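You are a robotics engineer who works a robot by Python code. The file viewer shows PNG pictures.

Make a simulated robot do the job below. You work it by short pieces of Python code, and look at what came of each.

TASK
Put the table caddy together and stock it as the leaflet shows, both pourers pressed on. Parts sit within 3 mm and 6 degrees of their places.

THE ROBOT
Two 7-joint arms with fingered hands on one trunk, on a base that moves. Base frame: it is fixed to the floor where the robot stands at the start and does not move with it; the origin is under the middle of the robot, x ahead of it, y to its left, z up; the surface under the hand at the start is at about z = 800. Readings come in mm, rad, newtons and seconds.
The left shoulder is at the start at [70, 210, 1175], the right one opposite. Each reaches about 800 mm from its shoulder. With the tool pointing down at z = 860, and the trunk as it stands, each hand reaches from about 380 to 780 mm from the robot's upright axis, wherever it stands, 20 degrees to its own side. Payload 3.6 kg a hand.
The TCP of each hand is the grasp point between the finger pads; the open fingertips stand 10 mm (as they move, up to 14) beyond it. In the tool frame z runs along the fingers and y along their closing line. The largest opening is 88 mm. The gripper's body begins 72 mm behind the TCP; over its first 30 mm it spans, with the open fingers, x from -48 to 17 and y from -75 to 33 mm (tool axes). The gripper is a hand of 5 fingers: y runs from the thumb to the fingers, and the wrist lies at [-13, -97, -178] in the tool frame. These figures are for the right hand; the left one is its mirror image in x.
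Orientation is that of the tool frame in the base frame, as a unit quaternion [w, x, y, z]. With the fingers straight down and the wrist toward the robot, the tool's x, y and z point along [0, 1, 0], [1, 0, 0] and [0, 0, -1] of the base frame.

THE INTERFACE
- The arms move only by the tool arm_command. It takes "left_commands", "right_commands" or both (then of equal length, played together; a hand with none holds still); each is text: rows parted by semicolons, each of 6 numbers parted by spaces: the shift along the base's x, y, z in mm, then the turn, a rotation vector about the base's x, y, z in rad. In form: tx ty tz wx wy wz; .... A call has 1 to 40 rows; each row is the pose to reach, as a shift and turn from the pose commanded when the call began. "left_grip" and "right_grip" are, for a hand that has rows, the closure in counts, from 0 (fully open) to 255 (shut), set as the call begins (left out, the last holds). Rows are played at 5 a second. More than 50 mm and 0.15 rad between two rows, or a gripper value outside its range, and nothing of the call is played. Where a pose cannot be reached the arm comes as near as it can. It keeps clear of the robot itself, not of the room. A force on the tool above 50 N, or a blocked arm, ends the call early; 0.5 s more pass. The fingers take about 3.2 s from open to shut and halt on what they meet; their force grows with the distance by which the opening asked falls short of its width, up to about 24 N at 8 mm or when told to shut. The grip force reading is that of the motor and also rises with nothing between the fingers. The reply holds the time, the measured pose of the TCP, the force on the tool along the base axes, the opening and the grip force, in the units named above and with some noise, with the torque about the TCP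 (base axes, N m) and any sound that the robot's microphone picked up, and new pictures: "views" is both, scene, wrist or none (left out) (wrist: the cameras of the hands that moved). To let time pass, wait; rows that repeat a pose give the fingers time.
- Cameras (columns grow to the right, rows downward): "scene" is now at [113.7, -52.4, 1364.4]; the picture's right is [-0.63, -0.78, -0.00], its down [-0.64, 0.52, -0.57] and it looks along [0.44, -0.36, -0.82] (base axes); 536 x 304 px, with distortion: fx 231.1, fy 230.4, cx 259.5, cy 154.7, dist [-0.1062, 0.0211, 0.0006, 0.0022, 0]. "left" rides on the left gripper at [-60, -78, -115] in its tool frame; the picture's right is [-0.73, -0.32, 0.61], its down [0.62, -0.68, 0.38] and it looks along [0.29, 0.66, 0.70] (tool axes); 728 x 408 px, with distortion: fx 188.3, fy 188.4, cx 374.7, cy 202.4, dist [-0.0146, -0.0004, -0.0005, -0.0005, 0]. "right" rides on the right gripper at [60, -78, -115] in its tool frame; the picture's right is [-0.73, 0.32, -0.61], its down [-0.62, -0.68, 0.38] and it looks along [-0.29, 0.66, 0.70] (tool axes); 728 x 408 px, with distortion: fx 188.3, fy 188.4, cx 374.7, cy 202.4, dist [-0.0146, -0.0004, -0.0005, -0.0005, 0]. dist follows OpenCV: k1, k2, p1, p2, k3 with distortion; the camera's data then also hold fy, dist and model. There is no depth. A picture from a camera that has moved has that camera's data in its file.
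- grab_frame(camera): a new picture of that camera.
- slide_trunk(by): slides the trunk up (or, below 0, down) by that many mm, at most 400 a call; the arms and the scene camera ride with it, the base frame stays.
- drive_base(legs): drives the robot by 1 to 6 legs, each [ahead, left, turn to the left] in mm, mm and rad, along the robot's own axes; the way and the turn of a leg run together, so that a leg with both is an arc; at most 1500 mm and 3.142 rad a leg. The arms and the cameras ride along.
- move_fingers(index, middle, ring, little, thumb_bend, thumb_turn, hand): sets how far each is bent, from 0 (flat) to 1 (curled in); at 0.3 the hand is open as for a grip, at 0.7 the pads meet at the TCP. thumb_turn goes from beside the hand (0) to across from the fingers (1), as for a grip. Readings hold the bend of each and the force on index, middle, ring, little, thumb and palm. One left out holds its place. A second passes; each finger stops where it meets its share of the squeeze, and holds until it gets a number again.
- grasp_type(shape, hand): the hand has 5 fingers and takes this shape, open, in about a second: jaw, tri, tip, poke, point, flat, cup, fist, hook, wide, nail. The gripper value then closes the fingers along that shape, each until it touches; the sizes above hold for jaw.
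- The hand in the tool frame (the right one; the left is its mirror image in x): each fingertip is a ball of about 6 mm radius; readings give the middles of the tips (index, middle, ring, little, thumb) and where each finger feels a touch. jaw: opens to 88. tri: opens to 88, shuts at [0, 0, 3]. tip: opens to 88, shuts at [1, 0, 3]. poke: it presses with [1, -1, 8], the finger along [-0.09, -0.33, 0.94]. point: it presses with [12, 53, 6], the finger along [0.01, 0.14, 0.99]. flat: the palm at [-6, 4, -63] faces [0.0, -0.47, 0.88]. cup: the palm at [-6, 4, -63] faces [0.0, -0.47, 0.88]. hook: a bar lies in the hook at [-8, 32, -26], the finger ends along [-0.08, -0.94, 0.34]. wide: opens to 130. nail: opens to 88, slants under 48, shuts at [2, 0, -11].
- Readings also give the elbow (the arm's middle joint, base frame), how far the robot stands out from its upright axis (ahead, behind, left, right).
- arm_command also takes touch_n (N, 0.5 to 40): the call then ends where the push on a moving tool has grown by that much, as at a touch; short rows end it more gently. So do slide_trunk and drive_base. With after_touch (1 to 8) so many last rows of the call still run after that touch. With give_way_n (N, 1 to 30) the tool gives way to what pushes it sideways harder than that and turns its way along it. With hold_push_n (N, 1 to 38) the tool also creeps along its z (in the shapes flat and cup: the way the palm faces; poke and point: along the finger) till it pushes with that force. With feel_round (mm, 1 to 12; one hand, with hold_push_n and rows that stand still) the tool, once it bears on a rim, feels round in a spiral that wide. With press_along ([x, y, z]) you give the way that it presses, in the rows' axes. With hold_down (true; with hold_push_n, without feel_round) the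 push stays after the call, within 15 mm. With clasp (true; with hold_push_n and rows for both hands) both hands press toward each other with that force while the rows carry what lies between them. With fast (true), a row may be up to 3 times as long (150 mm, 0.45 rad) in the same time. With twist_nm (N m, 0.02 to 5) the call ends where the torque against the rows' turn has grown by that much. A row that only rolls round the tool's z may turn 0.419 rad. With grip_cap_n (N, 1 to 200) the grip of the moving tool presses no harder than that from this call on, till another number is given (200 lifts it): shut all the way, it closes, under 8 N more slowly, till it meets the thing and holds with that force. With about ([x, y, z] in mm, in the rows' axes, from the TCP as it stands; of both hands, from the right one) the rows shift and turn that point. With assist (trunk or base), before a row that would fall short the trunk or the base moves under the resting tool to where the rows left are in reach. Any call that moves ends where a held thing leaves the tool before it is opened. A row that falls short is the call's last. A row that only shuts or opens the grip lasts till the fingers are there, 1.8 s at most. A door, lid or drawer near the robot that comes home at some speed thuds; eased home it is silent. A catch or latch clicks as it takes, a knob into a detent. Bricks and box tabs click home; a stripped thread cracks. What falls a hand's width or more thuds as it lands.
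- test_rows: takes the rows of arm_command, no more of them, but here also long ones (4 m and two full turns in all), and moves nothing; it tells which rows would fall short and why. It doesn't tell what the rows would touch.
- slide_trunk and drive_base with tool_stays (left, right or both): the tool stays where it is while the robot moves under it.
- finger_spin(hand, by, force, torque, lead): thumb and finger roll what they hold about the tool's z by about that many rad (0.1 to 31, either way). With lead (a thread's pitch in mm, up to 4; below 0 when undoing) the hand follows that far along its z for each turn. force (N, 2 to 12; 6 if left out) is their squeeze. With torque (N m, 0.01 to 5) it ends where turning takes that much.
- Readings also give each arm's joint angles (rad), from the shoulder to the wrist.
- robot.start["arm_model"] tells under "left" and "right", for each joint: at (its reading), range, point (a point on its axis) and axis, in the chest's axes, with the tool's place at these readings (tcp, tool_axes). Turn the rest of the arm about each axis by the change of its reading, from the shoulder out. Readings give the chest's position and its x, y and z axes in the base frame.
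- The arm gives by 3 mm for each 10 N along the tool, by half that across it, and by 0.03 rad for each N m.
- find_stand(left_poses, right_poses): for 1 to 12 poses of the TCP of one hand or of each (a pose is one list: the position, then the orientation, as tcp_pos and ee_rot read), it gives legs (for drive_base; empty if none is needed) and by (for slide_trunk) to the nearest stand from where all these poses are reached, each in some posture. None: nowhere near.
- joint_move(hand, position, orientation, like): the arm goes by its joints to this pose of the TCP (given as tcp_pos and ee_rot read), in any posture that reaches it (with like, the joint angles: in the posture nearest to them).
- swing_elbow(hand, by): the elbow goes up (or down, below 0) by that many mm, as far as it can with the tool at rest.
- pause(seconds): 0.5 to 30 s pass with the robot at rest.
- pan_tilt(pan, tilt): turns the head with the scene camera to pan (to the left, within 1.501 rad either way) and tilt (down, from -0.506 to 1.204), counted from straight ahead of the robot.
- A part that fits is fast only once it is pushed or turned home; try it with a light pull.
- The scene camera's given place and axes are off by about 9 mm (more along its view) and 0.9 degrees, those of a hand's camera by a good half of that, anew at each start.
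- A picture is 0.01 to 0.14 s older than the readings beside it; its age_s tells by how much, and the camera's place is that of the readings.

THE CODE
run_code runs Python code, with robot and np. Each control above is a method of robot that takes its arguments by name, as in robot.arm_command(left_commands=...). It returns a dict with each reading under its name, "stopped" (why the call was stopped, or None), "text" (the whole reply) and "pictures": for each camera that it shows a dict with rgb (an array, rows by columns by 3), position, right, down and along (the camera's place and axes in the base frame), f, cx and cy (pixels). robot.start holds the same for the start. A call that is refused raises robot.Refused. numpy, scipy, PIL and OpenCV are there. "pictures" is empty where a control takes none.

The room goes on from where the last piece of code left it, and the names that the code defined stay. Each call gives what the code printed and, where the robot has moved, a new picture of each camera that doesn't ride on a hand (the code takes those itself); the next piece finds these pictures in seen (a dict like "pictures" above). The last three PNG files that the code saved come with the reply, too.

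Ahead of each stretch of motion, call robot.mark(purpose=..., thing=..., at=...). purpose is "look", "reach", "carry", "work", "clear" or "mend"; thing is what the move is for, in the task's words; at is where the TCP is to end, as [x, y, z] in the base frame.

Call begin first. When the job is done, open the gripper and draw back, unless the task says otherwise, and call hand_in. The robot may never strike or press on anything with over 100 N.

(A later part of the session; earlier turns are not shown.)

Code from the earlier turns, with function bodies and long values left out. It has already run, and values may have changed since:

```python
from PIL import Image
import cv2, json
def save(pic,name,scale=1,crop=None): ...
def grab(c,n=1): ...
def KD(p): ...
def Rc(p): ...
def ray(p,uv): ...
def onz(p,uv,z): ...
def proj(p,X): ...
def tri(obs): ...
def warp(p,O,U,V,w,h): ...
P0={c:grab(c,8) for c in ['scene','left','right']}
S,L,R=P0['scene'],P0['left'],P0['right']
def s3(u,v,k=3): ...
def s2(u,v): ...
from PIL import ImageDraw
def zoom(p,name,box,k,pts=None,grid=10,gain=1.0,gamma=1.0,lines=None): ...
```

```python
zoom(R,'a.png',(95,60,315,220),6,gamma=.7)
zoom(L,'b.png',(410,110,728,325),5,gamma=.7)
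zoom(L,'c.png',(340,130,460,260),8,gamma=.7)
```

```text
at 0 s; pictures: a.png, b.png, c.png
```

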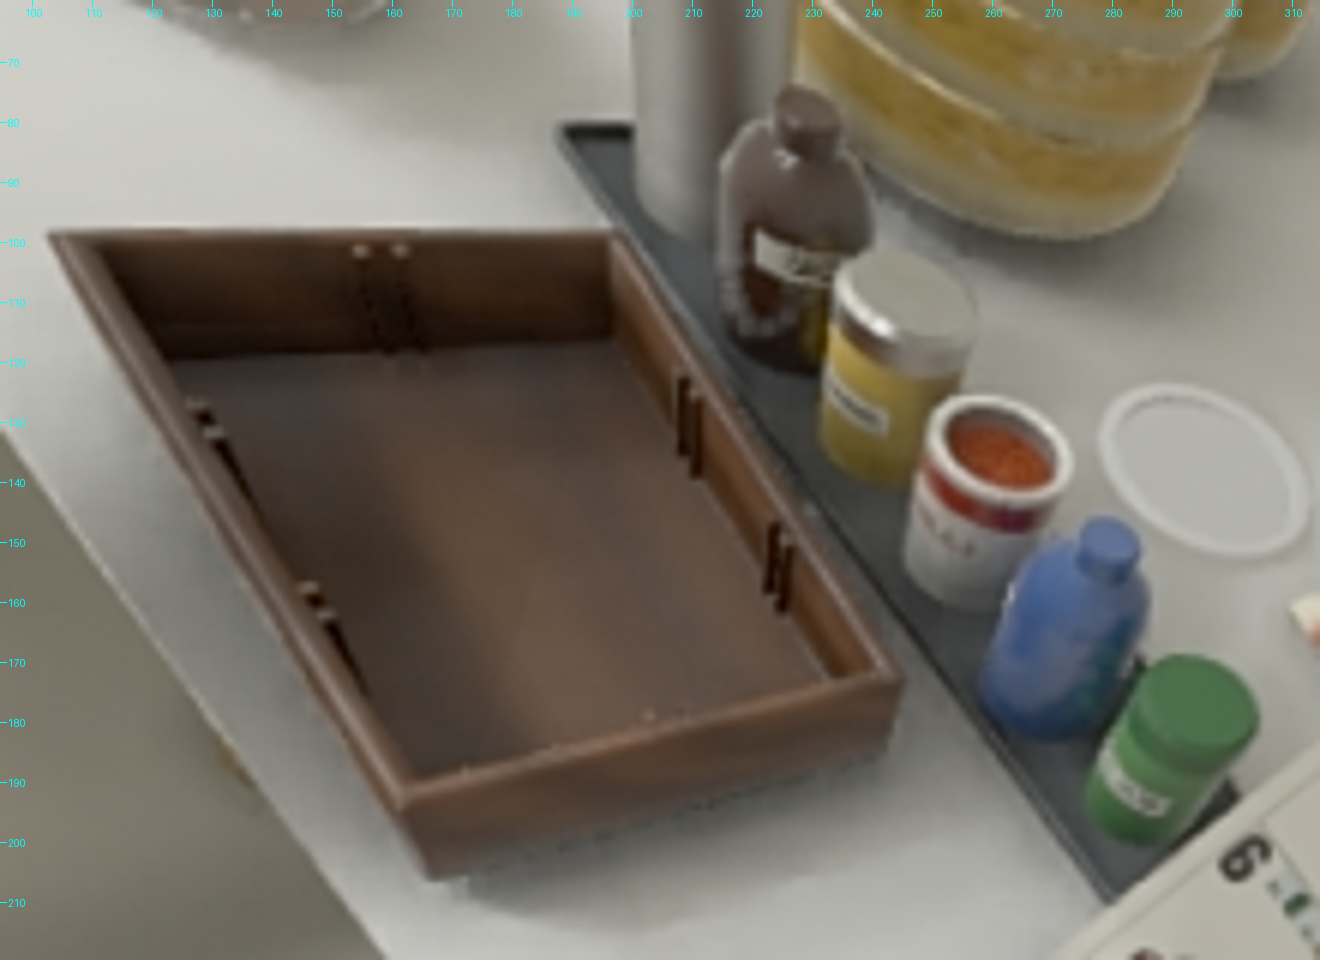

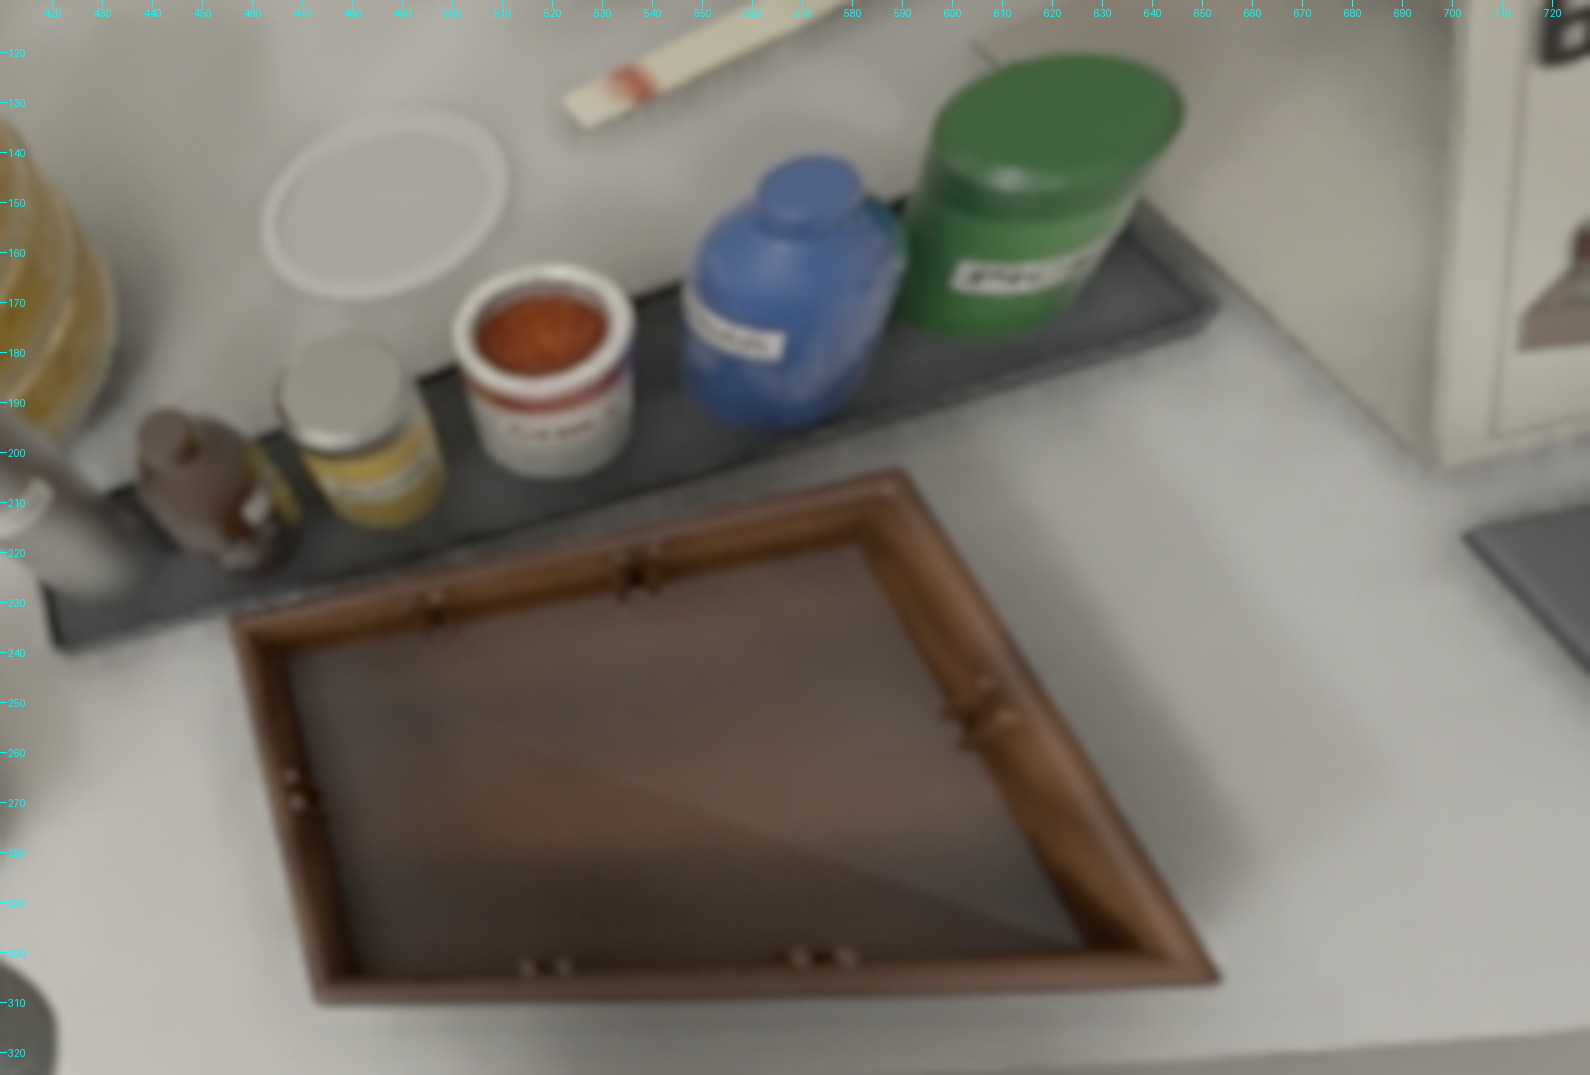

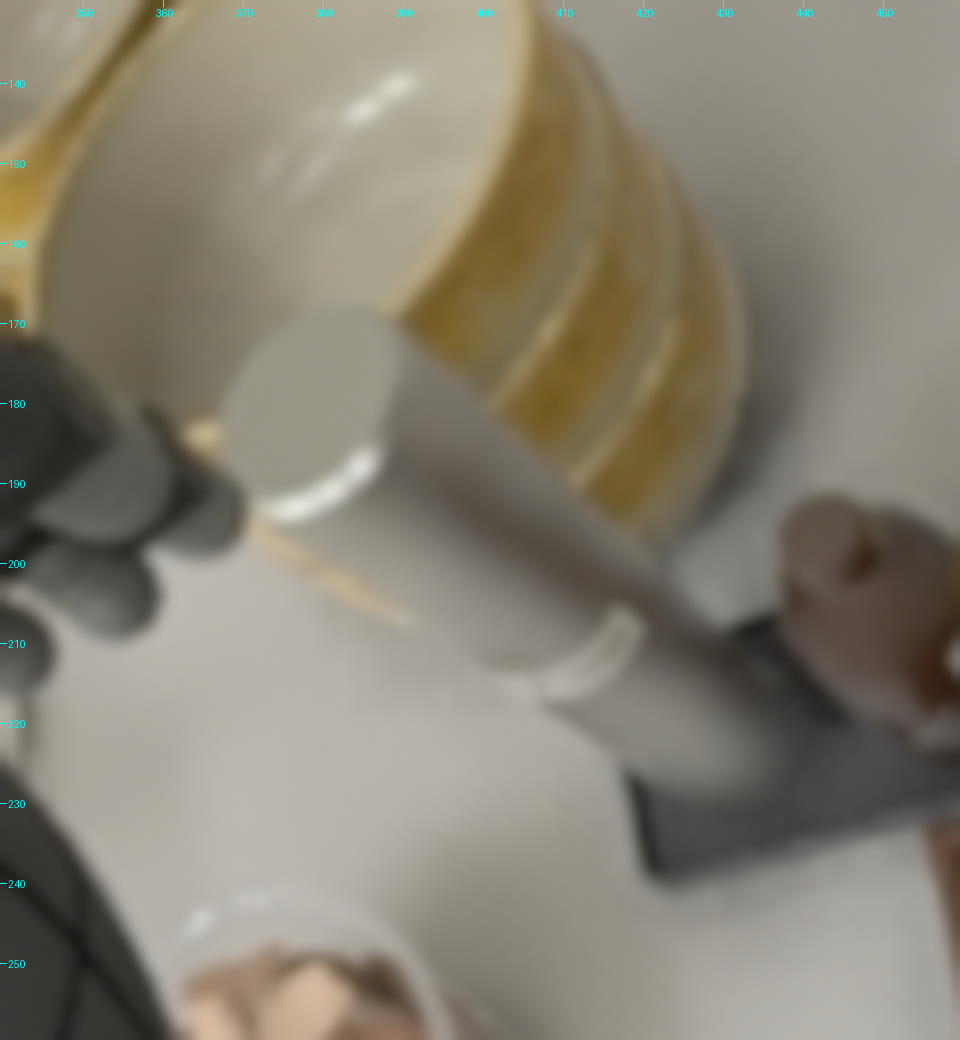

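```python
from scipy.spatial.transform import Rotation as Rot
from scipy.optimize import least_squares
VIEWS={'S0':('scene',S),'L0':('left',L),'R0':('right',R)}
OBS=[]
def add(view,org,k,**kw):
    for n,(x,y) in kw.items():
        OBS[:]=[o for o in OBS if not(o[0]==view and o[1]==n)]
        OBS.append((view,n,((x+.5)/k-.5+org[0],(y+.5)/k-.5+org[1])))
add('S0',(100,75),8,FL=(543,610),FR=(1108,487),NL=(570,960),NR=(1200,797),NRb=(1207,884),brown=(495,366),yellow=(691,366),chilli=(871,340),blue=(1044,232),green=(1205,236),dot=(1023,193),plid=(792,258),ribLf=(581,761),ribLn=(582,777),tube=(112,150))
add('S0',(265,105),10,matFL=(117,420),matNL=(246,708),knob=(461,491),red=(680,375),white=(892,347),Ll=(193,375),Lr=(775,224),Ls1=(392,322),Ls2=(597,270),Al=(925,180),Ar=(1247,95),Bl=(1015,297),Br=(1347,208))
add('R0',(190,220),7,matFL=(437,60),matNL=(47,257),knob=(339,388),red=(543,581),white=(671,803),Ll=(390,88),Lr=(763,610),Ls1=(513,260),Ls2=(643,445),Al=(876,767),Ar=(1112,1092),Bl=(730,932),Br=(992,1290))
add('R0',(95,60),6,NL=(47,233),FL=(622,229),FR=(905,679),NR=(400,806),NRb=(428,880),brown=(806,108),yellow=(908,298),chilli=(1000,450),blue=(1109,543),green=(1193,704),ribLn=(361,250),ribLf=(401,249),rn1=(199,408),rn2=(213,432),rn3=(309,589),rn4=(326,616),plid=(1204,470))
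add('L0',(410,110),5,FL=(230,621),FR=(902,467),NL=(317,1006),NR=(1223,982),brown=(166,433),yellow=(343,388),chilli=(545,330),blue=(809,187),green=(1059,117),ribLf=(292,775),ribLn=(297,801),rn1=(528,968),rn2=(564,967),rn3=(800,958),rn4=(846,958),plid=(385,204),dot=(632,84),matFL=(1463,537))
add('L0',(340,130),8,tube=(312,405))
add('R0',(250,140),5,dot=(330,126),lTL=(555,37),lTR=(1139,872),lBR=(578,1118))
add('S0',(255,10),8,lTL=(46,222),lTR=(1081,72),lBR=(1047,815))
def corr(p,e):
    q=dict(p); Rm=Rc(p)
    q['position']=np.array(p['position'])+e[:3]@Rm
    R2=Rot.from_rotvec(e[3:]).as_matrix().T@Rm
    q['right'],q['down'],q['along']=R2
    return q
E={c:np.zeros(6) for c in ['scene','left','right']}
SIG={'scene':np.array([5,5,8,.009,.009,.009]),'left':np.array([3,3,4,.005,.005,.005]),'right':np.array([3,3,4,.005,.005,.005])}
PT={}
def BA(extra=None,verbose=True,sig=0.4):
    names=sorted({o[1] for o in OBS if sum(q[1]==o[1] for q in OBS)>1})
    X0=[tri([(corr(VIEWS[v][1],E[VIEWS[v][0]]),uv) for v,m,uv in OBS if m==n])[0] for n in names]
    cams=list(E); vs=list(VIEWS)
    byv={v:([names.index(o[1]) for o in OBS if o[0]==v and o[1] in names],np.array([o[2] for o in OBS if o[0]==v and o[1] in names])) for v in vs}
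    SV=np.array([.4,.4,.4,.0015,.0015,.0015])
    nc=6*len(cams); nv=6*len(vs)
    def un(x): return {c:x[6*i:6*i+6]*SIG[c] for i,c in enumerate(cams)},{v:x[nc+6*i:nc+6*i+6]*SV for i,v in enumerate(vs)},x[nc+nv:].reshape(-1,3)
    def f(x):
        e,ev,X=un(x); r=[x[:nc+nv]]
        for v,(c,p) in VIEWS.items():
            i,uv=byv[v]
            if len(i): r.append(((proj(corr(p,e[c]+ev[v]),X[i])-uv)/sig).ravel())
        if extra: r.append(np.ravel(extra(dict(zip(names,X)),e)))
        return np.concatenate(r)
    s=least_squares(f,np.r_[np.concatenate([E[c]/SIG[c] for c in cams]),np.zeros(nv),np.ravel(X0)],loss='soft_l1',f_scale=2)
    e,ev,X=un(s.x); E.update(e); PT.update(dict(zip(names,X)))
    global EV; EV=ev
    C=np.linalg.inv(s.jac.T@s.jac); sd=np.sqrt(np.diag(C))[nc+nv:].reshape(-1,3)
    if verbose:
        for c in cams: print(c,e[c][:3],np.degrees(e[c][3:]))
        for i,n in enumerate(names):
            print(n,X[i].round(1),sd[i].round(1),{v:round(float(np.linalg.norm(proj(corr(VIEWS[v][1],e[VIEWS[v][0]]+ev[v]),X[i])-uv)),1) for v,m,uv in OBS if m==n})
def ex(P,e):
    z=[P[n][2] for n in ['FL','FR','NL','NR']]; r=list((np.array(z)-np.mean(z))/.4)
    z=[P[n][2] for n in ['Ll','Lr','Ls1','Ls2','Al','Ar','Bl','Br']]; r+=list((np.array(z)-np.mean(z))/.7)
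    z=[P[n][2] for n in ['rn1','rn2','rn3','rn4','ribLf','ribLn']]; r+=list((np.array(z)-np.mean(z))/.4)
    z=[P[n][2] for n in ['matFL','matNL','dot']]+[P['NRb'][2]+2]; r+=list((np.array(z)-np.mean(z))/1.)
    r.append((np.mean(z)-802)/4)
    return r
BA(ex)
for a,b in [('FL','FR'),('NL','NR'),('NL','FL'),('NR','FR'),('Ll','Lr'),('Al','Ar'),('Bl','Br'),('lTL','lTR'),('Ls1','Ls2')]:
    d=PT[b]-PT[a]; print(a,b,np.linalg.norm(d).round(1),np.degrees(np.arctan2(d[1],d[0])).round(1))
```

```text
scene [ 3.49 -1.49 -6.93] [-0.44  0.26  0.03]
left [ 1.35 -1.03 13.49] [-0.01 -0.12 -0.02]
right [-0.78 -0.   -5.9 ] [ 0.2  -0.11  0.13]
Al [ 282.5 -583.1  856.1] [3.4 3.8 3.9] {'S0': 0.4, 'R0': 0.2}
Ar [ 238.8 -696.2  856.2] [3.6 4.8 3.9] {'S0': 0.2, 'R0': 0.1}
Bl [ 236.2 -565.7  856.2] [3.4 3.7 3.9] {'S0': 0.6, 'R0': 0.3}
Br [ 191.5 -679.4  856.2] [3.7 4.6 3.9] {'S0': 0.2, 'R0': 0.1}
FL [550.6 -86.8 856.5] [3.8 3.  3.6] {'S0': 0.1, 'R0': 0.4, 'L0': 0.5}
FR [ 472.3 -271.1  856.4] [3.4 2.6 3.6] {'S0': 0.9, 'R0': 0.0, 'L0': 0.2}
Ll [ 368.7 -358.   856. ] [3.3 2.7 3.8] {'S0': 0.4, 'R0': 0.3}
Lr [ 302.3 -530.6  856.2] [3.3 3.5 3.9] {'S0': 0.4, 'R0': 0.2}
Ls1 [ 347.2 -414.4  856.1] [3.3 2.8 3.8] {'S0': 0.1, 'R0': 0.1}
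Ls2 [ 323.4 -475.   856.2] [3.3 3.1 3.8] {'S0': 0.1, 'R0': 0.1}
NL [424.5 -33.2 856.4] [3.3 3.1 3.6] {'S0': 0.2, 'R0': 0.3, 'L0': 0.4}
NR [ 346.4 -217.7  856.8] [3.1 2.5 3.6] {'S0': 0.7, 'R0': 0.3, 'L0': 0.3}
NRb [ 345.6 -217.   801.3] [3.2 2.6 3.8] {'S0': 0.1, 'R0': 0.1}
blue [ 532.9 -294.9  920. ] [3.6 2.6 3.4] {'S0': 0.2, 'R0': 0.2, 'L0': 0.2}
brown [ 597.5 -115.1  922.5] [4.  2.8 3.5] {'S0': 0.1, 'R0': 0.2, 'L0': 0.1}
chilli [ 560.  -233.8  885.6] [3.8 2.6 3.7] {'S0': 0.3, 'R0': 0.2, 'L0': 0.1}
dot [ 667.2 -363.2  803.9] [4.6 3.1 3.8] {'S0': 0.4, 'L0': 0.2, 'R0': 0.6}
green [ 517.3 -353.4  895.7] [3.6 2.8 3.6] {'S0': 0.4, 'R0': 0.8, 'L0': 0.7}
knob [ 302.5 -401.   833.6] [3.2 2.8 4.3] {'S0': 0.1, 'R0': 0.1}
lBR [ 272.4 -774.4  794.1] [3.8 7.1 6.8] {'R0': 0.2, 'S0': 0.3}
lTL [ 552.6 -420.  1064.2] [4.1 2.8 3.2] {'R0': 0.1, 'S0': 0.1}
lTR [ 416.9 -824.2 1058.3] [ 6.8 15.2  7.7] {'R0': 0.4, 'S0': 0.7}
matFL [ 397.8 -356.6  802.7] [3.3 2.7 3.8] {'S0': 0.6, 'R0': 0.4, 'L0': 0.5}
matNL [ 299.8 -320.2  803. ] [3.2 2.6 3.8] {'S0': 0.2, 'R0': 0.1}
plid [ 695.6 -262.2  808. ] [4.9 2.9 4.5] {'S0': 0.2, 'R0': 0.2, 'L0': 0.3}
red [ 285.6 -474.9  843.3] [3.3 3.2 4.5] {'S0': 0.3, 'R0': 0.2}
ribLf [488.9 -70.  856.5] [3.5 3.  3.6] {'S0': 0.7, 'R0': 0.3, 'L0': 0.3}
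ribLn [480.6 -66.2 856.6] [3.5 3.  3.6] {'S0': 0.2, 'R0': 0.2, 'L0': 0.2}
rn1 [408.  -95.  856.5] [3.2 2.8 3.6] {'R0': 0.1, 'L0': 0.1}
rn2 [ 404.3 -103.2  856.6] [3.2 2.8 3.6] {'R0': 0.1, 'L0': 0.1}
rn3 [ 382.9 -153.8  856.5] [3.2 2.6 3.6] {'R0': 0.1, 'L0': 0.1}
rn4 [ 379.  -162.4  856.5] [3.2 2.6 3.6] {'R0': 0.1, 'L0': 0.2}
tube [ 639.3  -49.4 1026.6] [6.4 3.3 4.9] {'S0': 1.1, 'L0': 0.8}
white [ 255.  -540.8  834.4] [3.4 3.7 4.7] {'S0': 0.2, 'R0': 0.1}
yellow [ 582.7 -173.7  894.8] [3.9 2.7 3.6] {'S0': 0.5, 'R0': 0.1, 'L0': 0.3}
FL FR 200.3 -113.0
NL NR 200.4 -112.9
NL FL 137.0 -23.0
NR FR 136.8 -23.0
Ll Lr 185.0 -111.1
Al Ar 121.3 -111.1
Bl Br 122.2 -111.4
lTL lTR 426.4 -108.6
Ls1 Ls2 65.1 -111.4
at 0 s; pictures: none, as the robot has not moved
```

```python
R_DOWN=np.array([[0,1,0],[1,0,0],[0,0,-1.]]).T
def ori(yaw,lean=0,pitch=0):
    # yaw: heading of tool y (deg). lean: body leans toward tool +x (deg). pitch: body leans back toward the wrist (deg)
    return Rot.from_euler('z',yaw,degrees=True)*Rot.from_euler('x',-lean,degrees=True)*Rot.from_euler('y',-pitch,degrees=True)*Rot.from_matrix(R_DOWN)
def q2r(q): return Rot.from_quat([q[1],q[2],q[3],q[0]])
def r2q(r): q=r.as_quat(); return [q[3],q[0],q[1],q[2]]
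ST=dict(robot.start)
CMD={h:(np.array(ST[h+'_tcp_pos'],float),q2r(ST[h+'_ee_rot'])) for h in ['left','right']}
def meas(h): return np.array(ST[h+'_tcp_pos'],float),q2r(ST[h+'_ee_rot'])
def upd(r):
    ST.update({k:v for k,v in r.items() if k!='pictures'}); return r
def ypl(r):
    e=(r*Rot.from_matrix(R_DOWN).inv()).as_euler('ZXY',degrees=True); return np.array([e[0],-e[1],-e[2]])
def show(h):
    p,r=meas(h)
    print(h,'t',ST['time'],'pos',p,'yaw/lean/pitch',ypl(r),'F',ST[h+'_wrist_force'],'T',ST[h+'_torque'],'w',ST[h+'_grip_width'],'ff',ST[h+'_finger forces'],'elbow',ST[h+'_elbow'],'stopped',ST['stopped'])
def rows_txt(h,poses):
    p0,r0=CMD[h]
    return '; '.join(' '.join('%.4f'%v for v in np.r_[np.array(p)-p0,(r*r0.inv()).as_rotvec()]) for p,r in poses)
def plan(h,wps,v=38,w=.115,blend=30,acc=.34,start=None):
    W=[start or CMD[h]]+[(np.array(p,float),r) for p,r in wps]
    r0=W[0][1]; Pp=[];Q=[]
    sc=v/w
    for (pa,ra),(pb,rb) in zip(W[:-1],W[1:]):
        dr=(rb*ra.inv()).as_rotvec(); n=max(1,int(np.ceil(max(np.linalg.norm(pb-pa),np.linalg.norm(dr)*sc))))
        t=np.arange(n)/n
        Pp.append(pa+t[:,None]*(pb-pa)); Q.append((Rot.from_rotvec(t[:,None]*dr)*ra*r0.inv()).as_rotvec())
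    X=np.c_[np.vstack(Pp+[W[-1][0]]),np.vstack(Q+[(W[-1][1]*r0.inv()).as_rotvec()])]
    k=min(int(blend),len(X)-2)
    if k>1 and len(W)>2:
        Xe=np.vstack([2*X[0]-X[k:0:-1],X,2*X[-1]-X[-2:-k-2:-1]]); ker=np.hanning(2*k+1); ker/=ker.sum()
        X=np.stack([np.convolve(Xe[:,j],ker,'valid') for j in range(6)],1)
    d=np.diff(X,axis=0); s=np.r_[0,np.cumsum(np.maximum(np.linalg.norm(d[:,:3],axis=1)/v,np.linalg.norm(d[:,3:],axis=1)/w))]
    n=1
    while True:
        st=np.array([min(1,acc*(i+1),acc*(n-i)) for i in range(n)])
        if st.sum()>=s[-1]: break
        n+=1
    ss=np.cumsum(st)/st.sum()*s[-1]
    Y=np.stack([np.interp(ss,s,X[:,j]) for j in range(6)],1)
    return [(y[:3],Rot.from_rotvec(y[3:])*r0) for y in Y]
def play(h,poses,grip=None,quiet=False,**kw):
    a={h+'_commands':rows_txt(h,poses)}
    if grip is not None: a[h+'_grip']=int(round(grip))
    r=upd(robot.arm_command(**a,**kw))
    if r['stopped'] or 'hold_push_n' in kw or 'give_way_n' in kw: CMD[h]=meas(h)
    else: CMD[h]=(np.array(poses[-1][0],float),poses[-1][1])
    if not quiet: show(h)
    return r
def go(h,wps,grip=None,v=38,w=.115,blend=30,**kw): return play(h,plan(h,wps,v,w,blend),grip,**kw)
def test(h,wps):
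    r=robot.test_rows(**{h+'_commands':rows_txt(h,wps)}); return r['text']
print(ori(0,15).as_matrix(), ori(0,0,15).as_matrix())
print(test('right',[([335,-444,1000],ori(-21)),([335,-444,845],ori(-21)),([335,-444,930],ori(-21)),([448,-152,930],ori(-23)),([448,-152,845],ori(-23))]))
print(test('right',[([260,-640,930],ori(-21)),([260,-640,845],ori(-21)),([214,-622,845],ori(-21)),([214,-622,930],ori(-21)),([460,-122,930],ori(67)),([460,-122,845],ori(67))]))
print(test('right',[([533,-295,1100],ori(-21)),([533,-295,880],ori(-21)),([597,-115,880],ori(-21)),([630,-50,1000],ori(-21))]))
print(test('left',[([630,-50,1100],ori(-21)),([630,-50,1000],ori(-21)),([453,-224,1080],ori(-21)),([453,-224,1000],ori(-21)),([394,-200,880],ori(-21)),([517,-353,880],ori(-40))]))
```

```text
[[ 0.    1.    0.  ]
 [ 0.97  0.   -0.26]
 [-0.26  0.   -0.97]] [[ 0.    0.97  0.26]
 [ 1.    0.    0.  ]
 [ 0.    0.26 -0.97]]
every row is in reach
right fingertips at the last pose, as now bent (base frame): [[494.0, -164.0, 845.0], [489.0, -178.0, 844.0], [484.0, -191.0, 847.0], [477.0, -202.0, 863.0], [400.0, -130.0, 845.0]]
every row is in reach
right fingertips at the last pose, as now bent (base frame): [[473.0, -73.0, 845.0], [486.0, -77.0, 844.0], [499.0, -83.0, 847.0], [510.0, -90.0, 863.0], [439.0, -166.0, 845.0]]
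right hand would fall short: row 3, 4 (row 3: joint 1, 2 at its end (1 is at the shoulder); short by 117.0 mm and 0.0 rad; the last pose is in reach with the trunk moved by -100.0 mm; with assist the robot looks for a place from which the rows are in reach)
right fingertips at the last pose, as now bent (base frame): [[676.0, -61.0, 1000.0], [672.0, -74.0, 999.0], [667.0, -87.0, 1002.0], [660.0, -99.0, 1018.0], [582.0, -30.0, 1000.0]]
left hand would fall short: row 6 (row 6: the arm would meet the robot's body; short by 90.0 mm and 0.157 rad; no clear posture reaches the last pose from here; it does with the base 0.0 mm ahead and -100.0 to the left; with assist the robot looks for a place from which the rows are in reach)
left fingertips at the last pose, as now bent (base frame): [[549.0, -389.0, 877.0], [559.0, -379.0, 876.0], [568.0, -368.0, 879.0], [575.0, -357.0, 895.0], [477.0, -321.0, 878.0]]
at 0 s; pictures: scene
```

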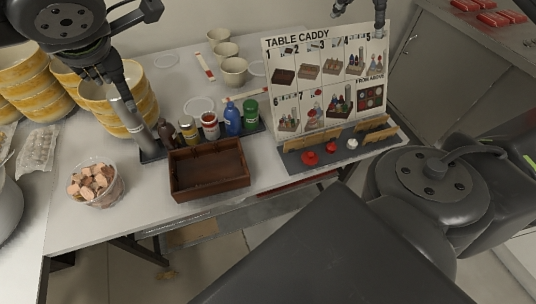

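```python
def play2(pl,pr,gl=None,gr=None,**kw):
    n=max(len(pl),len(pr)); pl=pl+[pl[-1]]*(n-len(pl)); pr=pr+[pr[-1]]*(n-len(pr))
    a=dict(left_commands=rows_txt('left',pl),right_commands=rows_txt('right',pr))
    if gl is not None: a['left_grip']=int(round(gl))
    if gr is not None: a['right_grip']=int(round(gr))
    r=upd(robot.arm_command(**a,**kw))
    for h,p in [('left',pl),('right',pr)]:
        CMD[h]=meas(h) if r['stopped'] else (np.array(p[-1][0],float),p[-1][1]); show(h)
    return r
def cnt(w): return 255*(1-w/88.)
HP={}
def snap(name,c,n=6):
    rs=[robot.grab_frame(camera=c) for _ in range(n)]; ps=[r['pictures'][c] for r in rs]
    p=dict(ps[-1]); p['rgb']=np.mean([np.asarray(q['rgb'],float) for q in ps],0)
    for k in ['position','right','down','along']: p[k]=np.mean([q[k] for q in ps],0)
    VIEWS[name]=(c,p); HP[name]=dict(ST); return p
for n in ['S0','L0','R0']: HP[n]=dict(robot.start)
def V(name):
    c,p=VIEWS[name]; return corr(p,E[c]+EV.get(name,0))
robot.mark(purpose='reach',thing='long divider',at=[335,-444,845])
upd(robot.grasp_type(shape='tri',hand='right'))
print(ST['right_fingertips'])
r=play2(plan('left',[([612,-5,1130],ori(-21))]),plan('right',[([332,-450,1010],ori(-21))]),gr=cnt(45))
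print(r['text'])
save(snap('R1','right'),'r.png',2); save(snap('L1','left'),'l.png',2); save(snap('S1','scene'),'s.png',3)
```

```text
[[6.7, 48.3, 1.4], [-7.1, 50.4, 2.9], [-21.8, -7.2, -42.7], [-30.9, -8.0, -45.5], [0.3, -49.9, 1.0]]
left t 3.8 pos [ 609.1   -5.5 1129.1] yaw/lean/pitch [-20.94  -0.12   0.22] F [0.4, 0.0, 0.1] T [0.0, 0.0, 0.03] w 87.6 ff [0.0, 0.0, 0.1, 0.0, 0.0, 0.0] elbow [345.3, 273.5, 1300.8] stopped None
right t 3.8 pos [ 330.6 -448.9 1012.8] yaw/lean/pitch [-20.78  -0.19   0.13] F [-0.2, 0.1, 0.2] T [-0.01, -0.03, -0.01] w 44.7 ff [0.0, 0.0, 0.1, 0.1, 0.0, 0.0] elbow [-48.8, -484.5, 1247.3] stopped None
time: 3.8
left_tcp_pos: [609.1, -5.5, 1129.1]
left_ee_rot: [0.001, 0.824, 0.567, 0.002]
left_wrist_force: [0.4, 0.0, 0.1]
left_torque: [0.0, 0.0, 0.03]
left_grip_width: 87.6
left_finger_force: 0.1
left_shape: jaw
left_bend: [0.3, 0.3, 0.3, 0.3, 0.3, 0.97]
left_finger forces: [0.0, 0.0, 0.1, 0.0, 0.0, 0.0]
left_fingertips: [[-5.5, 48.9, 2.2], [8.9, 50.3, 2.3], [22.5, 49.5, 0.8], [35.8, 48.0, -15.7], [0.2, -50.6, 0.3]]
left_joint angles: [2.028, 0.304, -1.833, 1.375, 1.585, -1.049, 0.766]
left_elbow: [345.3, 273.5, 1300.8]
right_tcp_pos: [330.6, -448.9, 1012.8]
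right_ee_rot: [0.0, 0.823, 0.568, 0.002]
right_wrist_force: [-0.2, 0.1, 0.2]
right_torque: [-0.01, -0.03, -0.01]
right_grip_width: 44.7
right_finger_force: 0.0
right_shape: tri
right_bend: [0.49, 0.49, 0.95, 0.96, 0.5, 1.0]
right_finger forces: [0.0, 0.0, 0.1, 0.1, 0.0, 0.0]
right_fingertips: [[7.5, 27.8, 3.4], [-6.6, 28.6, 3.5], [-21.3, -6.1, -47.2], [-31.6, -6.3, -52.2], [-0.4, -28.3, 2.6]]
right_joint angles: [1.101, 2.121, -1.206, 2.405, 1.196, -0.894, 0.904]
right_elbow: [-48.8, -484.5, 1247.3]
left joints allow a turn about the tool's z of: [1.222, -1.222]
right joints allow a turn about the tool's z of: [2.618, -1.745]
trunk travel left (down, up): [-711.0, 229.0]
robot x, y, heading: [-0.7, -1.1, 0.001]
stands out: [676.0, 267.0, 345.0, 553.0]
chest position: [1.5, -3.1, 1174.8]
chest axes: [[1.0, 0.0, -0.0019], [0.0, 1.0, 0.0013], [0.0019, -0.0013, 1.0]]
head pan, tilt: [-0.684, 0.963]
at 4 s; pictures: scene, r.png, l.png, s.png
```

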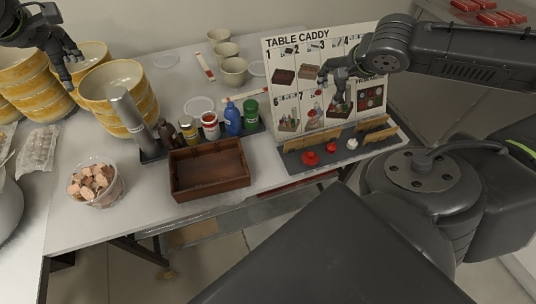

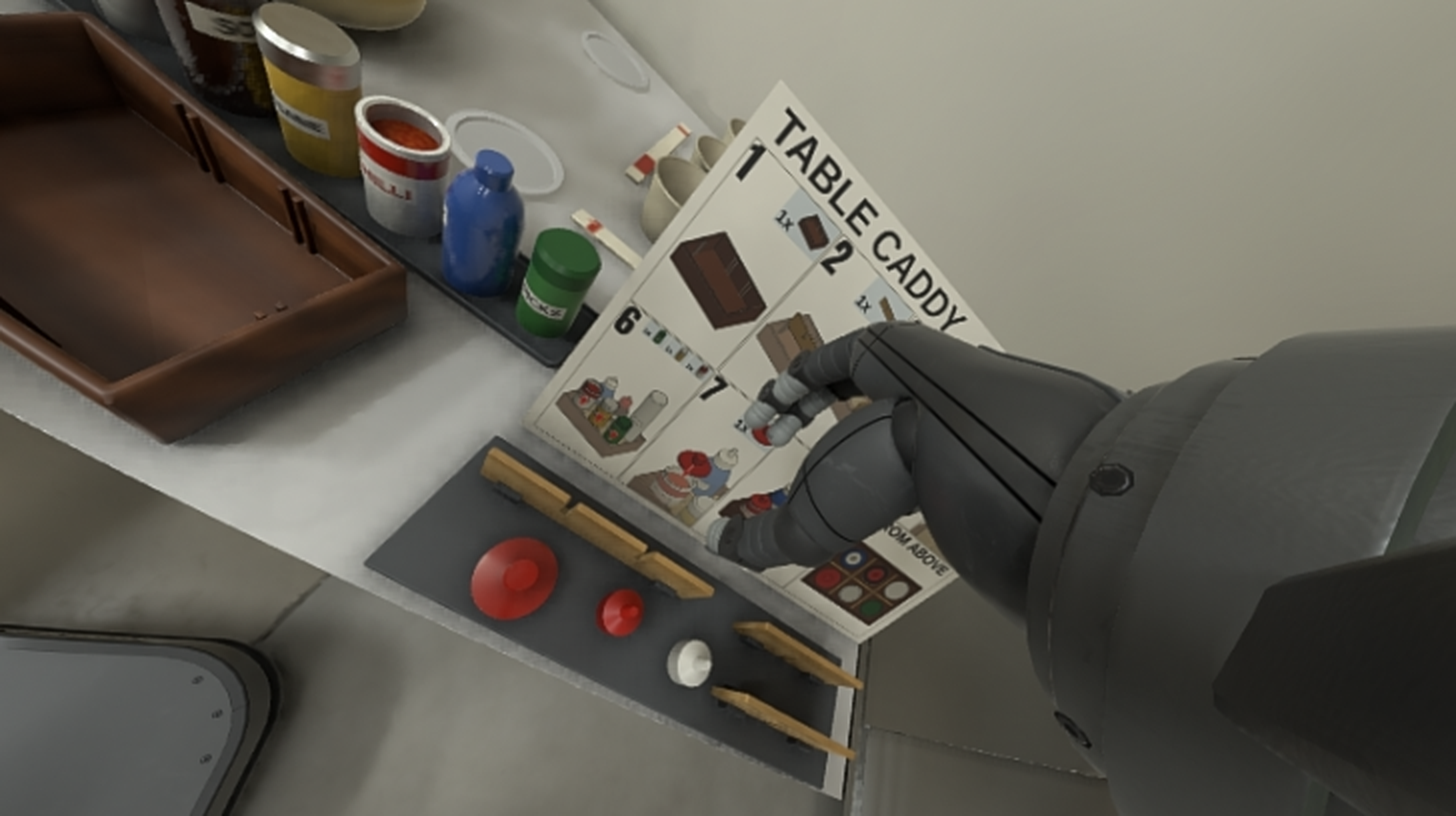

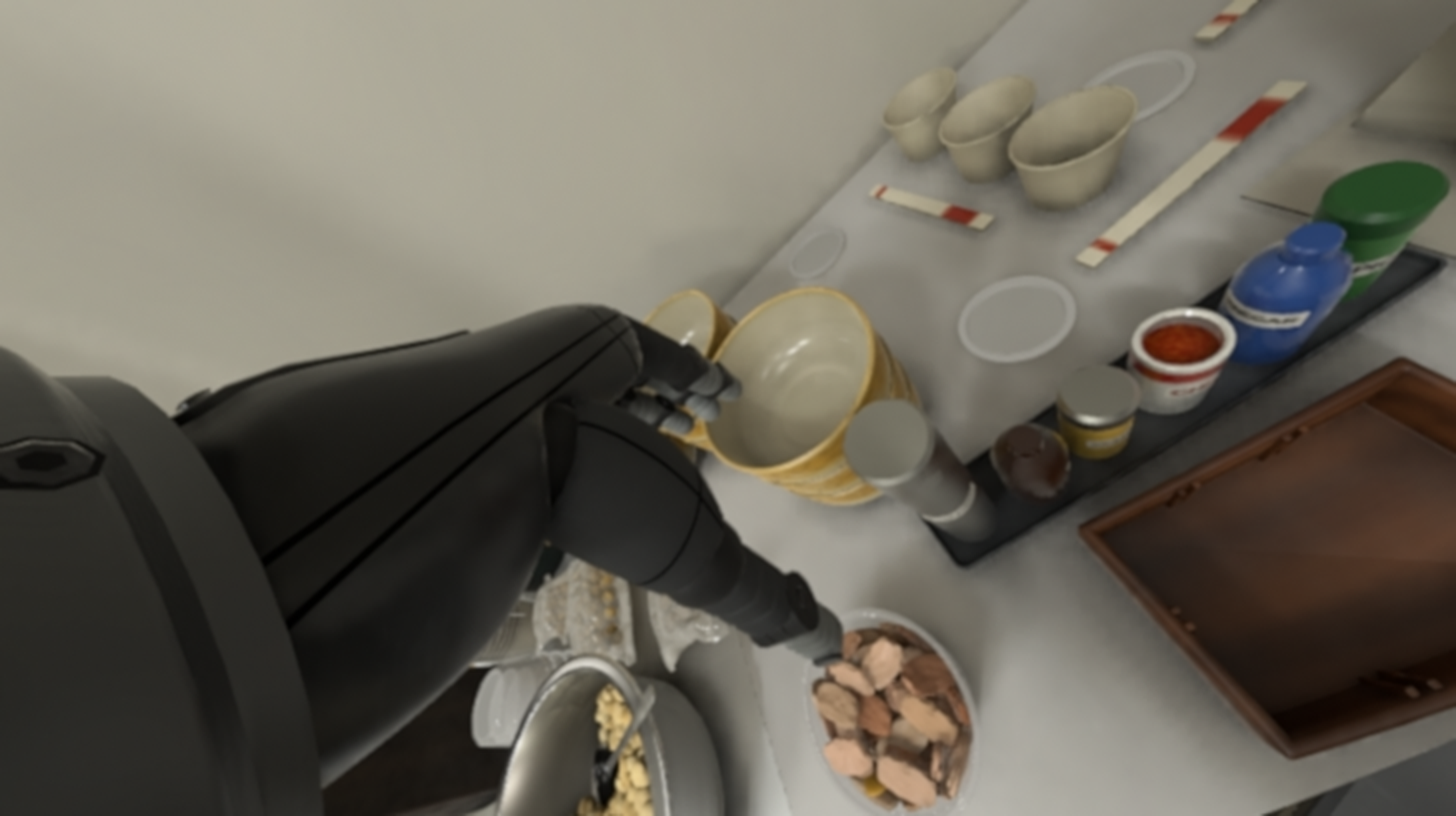

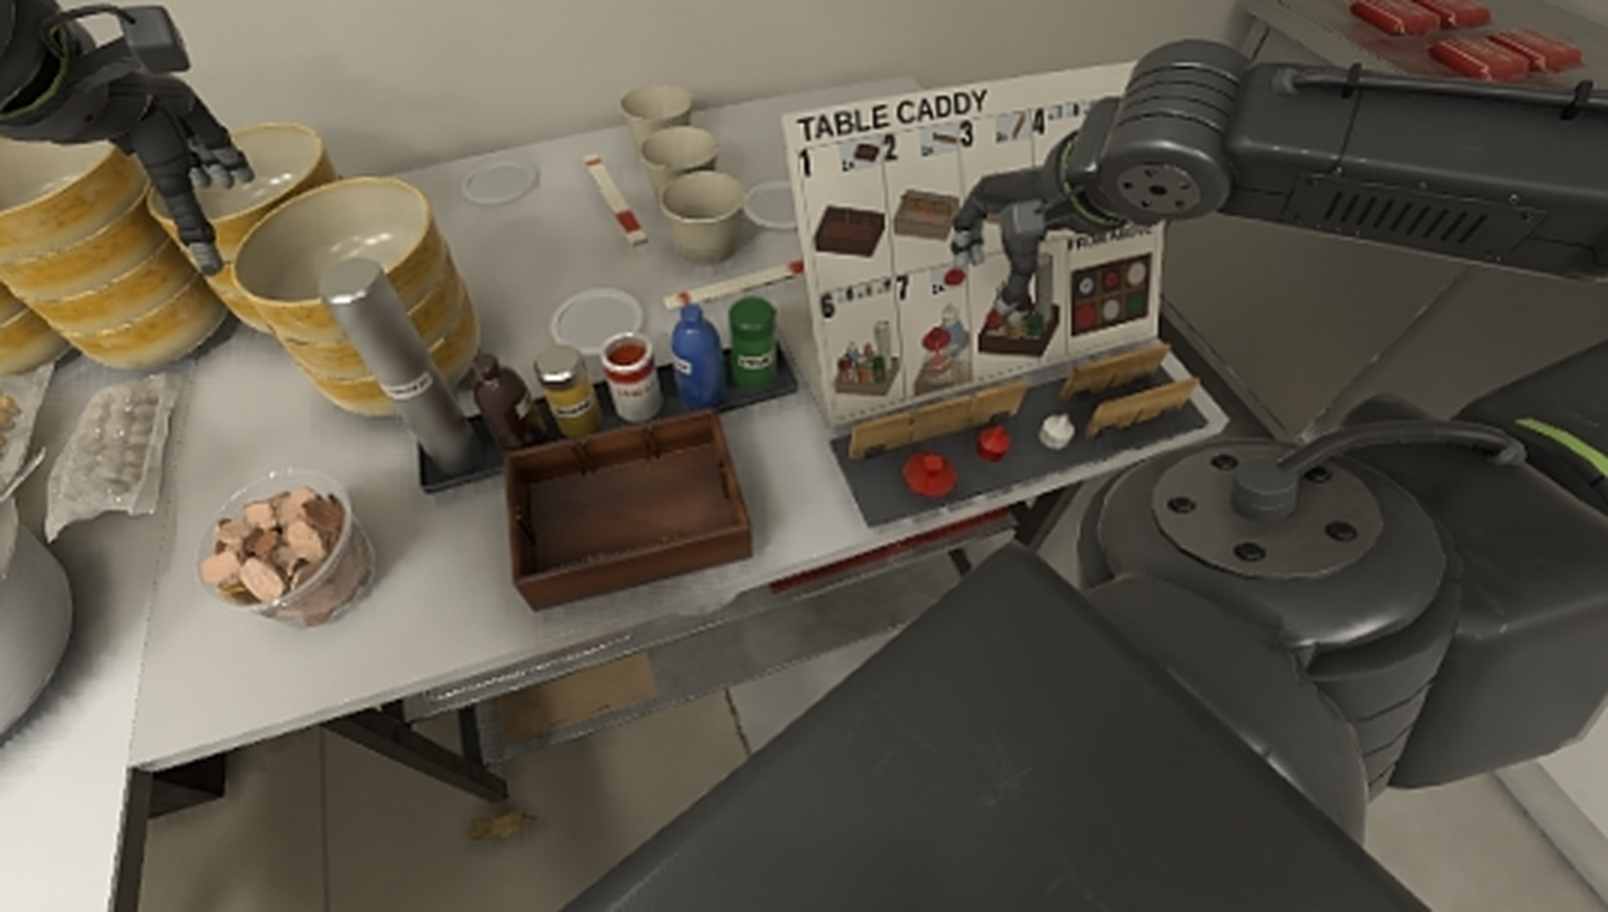

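```python
r=robot.grab_frame(camera='right'); print(r['text'][:1500])
def snap(name,c,n=6):
    rs=[robot.grab_frame(camera=c) for _ in range(n+1)][1:]; ps=[r['pictures'][c] for r in rs]
    p=dict(ps[-1]); p['rgb']=np.mean([np.asarray(q['rgb'],float) for q in ps],0)
    for k in ['position','right','down','along']: p[k]=np.mean([q[k] for q in ps],0)
    p['sd']=np.std([q['position'] for q in ps],0)
    st=ST['stopped']; upd(rs[-1]); ST['stopped']=st
    VIEWS[name]=(c,p); HP[name]=dict(ST); return p
print(VIEWS['R1'][1]['position'])
print(snap('R1','right')['position'],VIEWS['R1'][1]['sd']); snap('L1','left'); snap('S1','scene')
zoom(V('R1'),'a.png',(175,205,445,405),5,gamma=.8)
zoom(V('R1'),'b.png',(0,0,320,230),4.5,gamma=.7)
zoom(V('L1'),'c.png',(410,70,728,390),4,gamma=.7)
```

```text
taken
[ 280.  -364.1 1126.5]
[ 280.  -364.1 1126.5] [0. 0. 0.]
at 4 s; pictures: a.png, b.png, c.png
```

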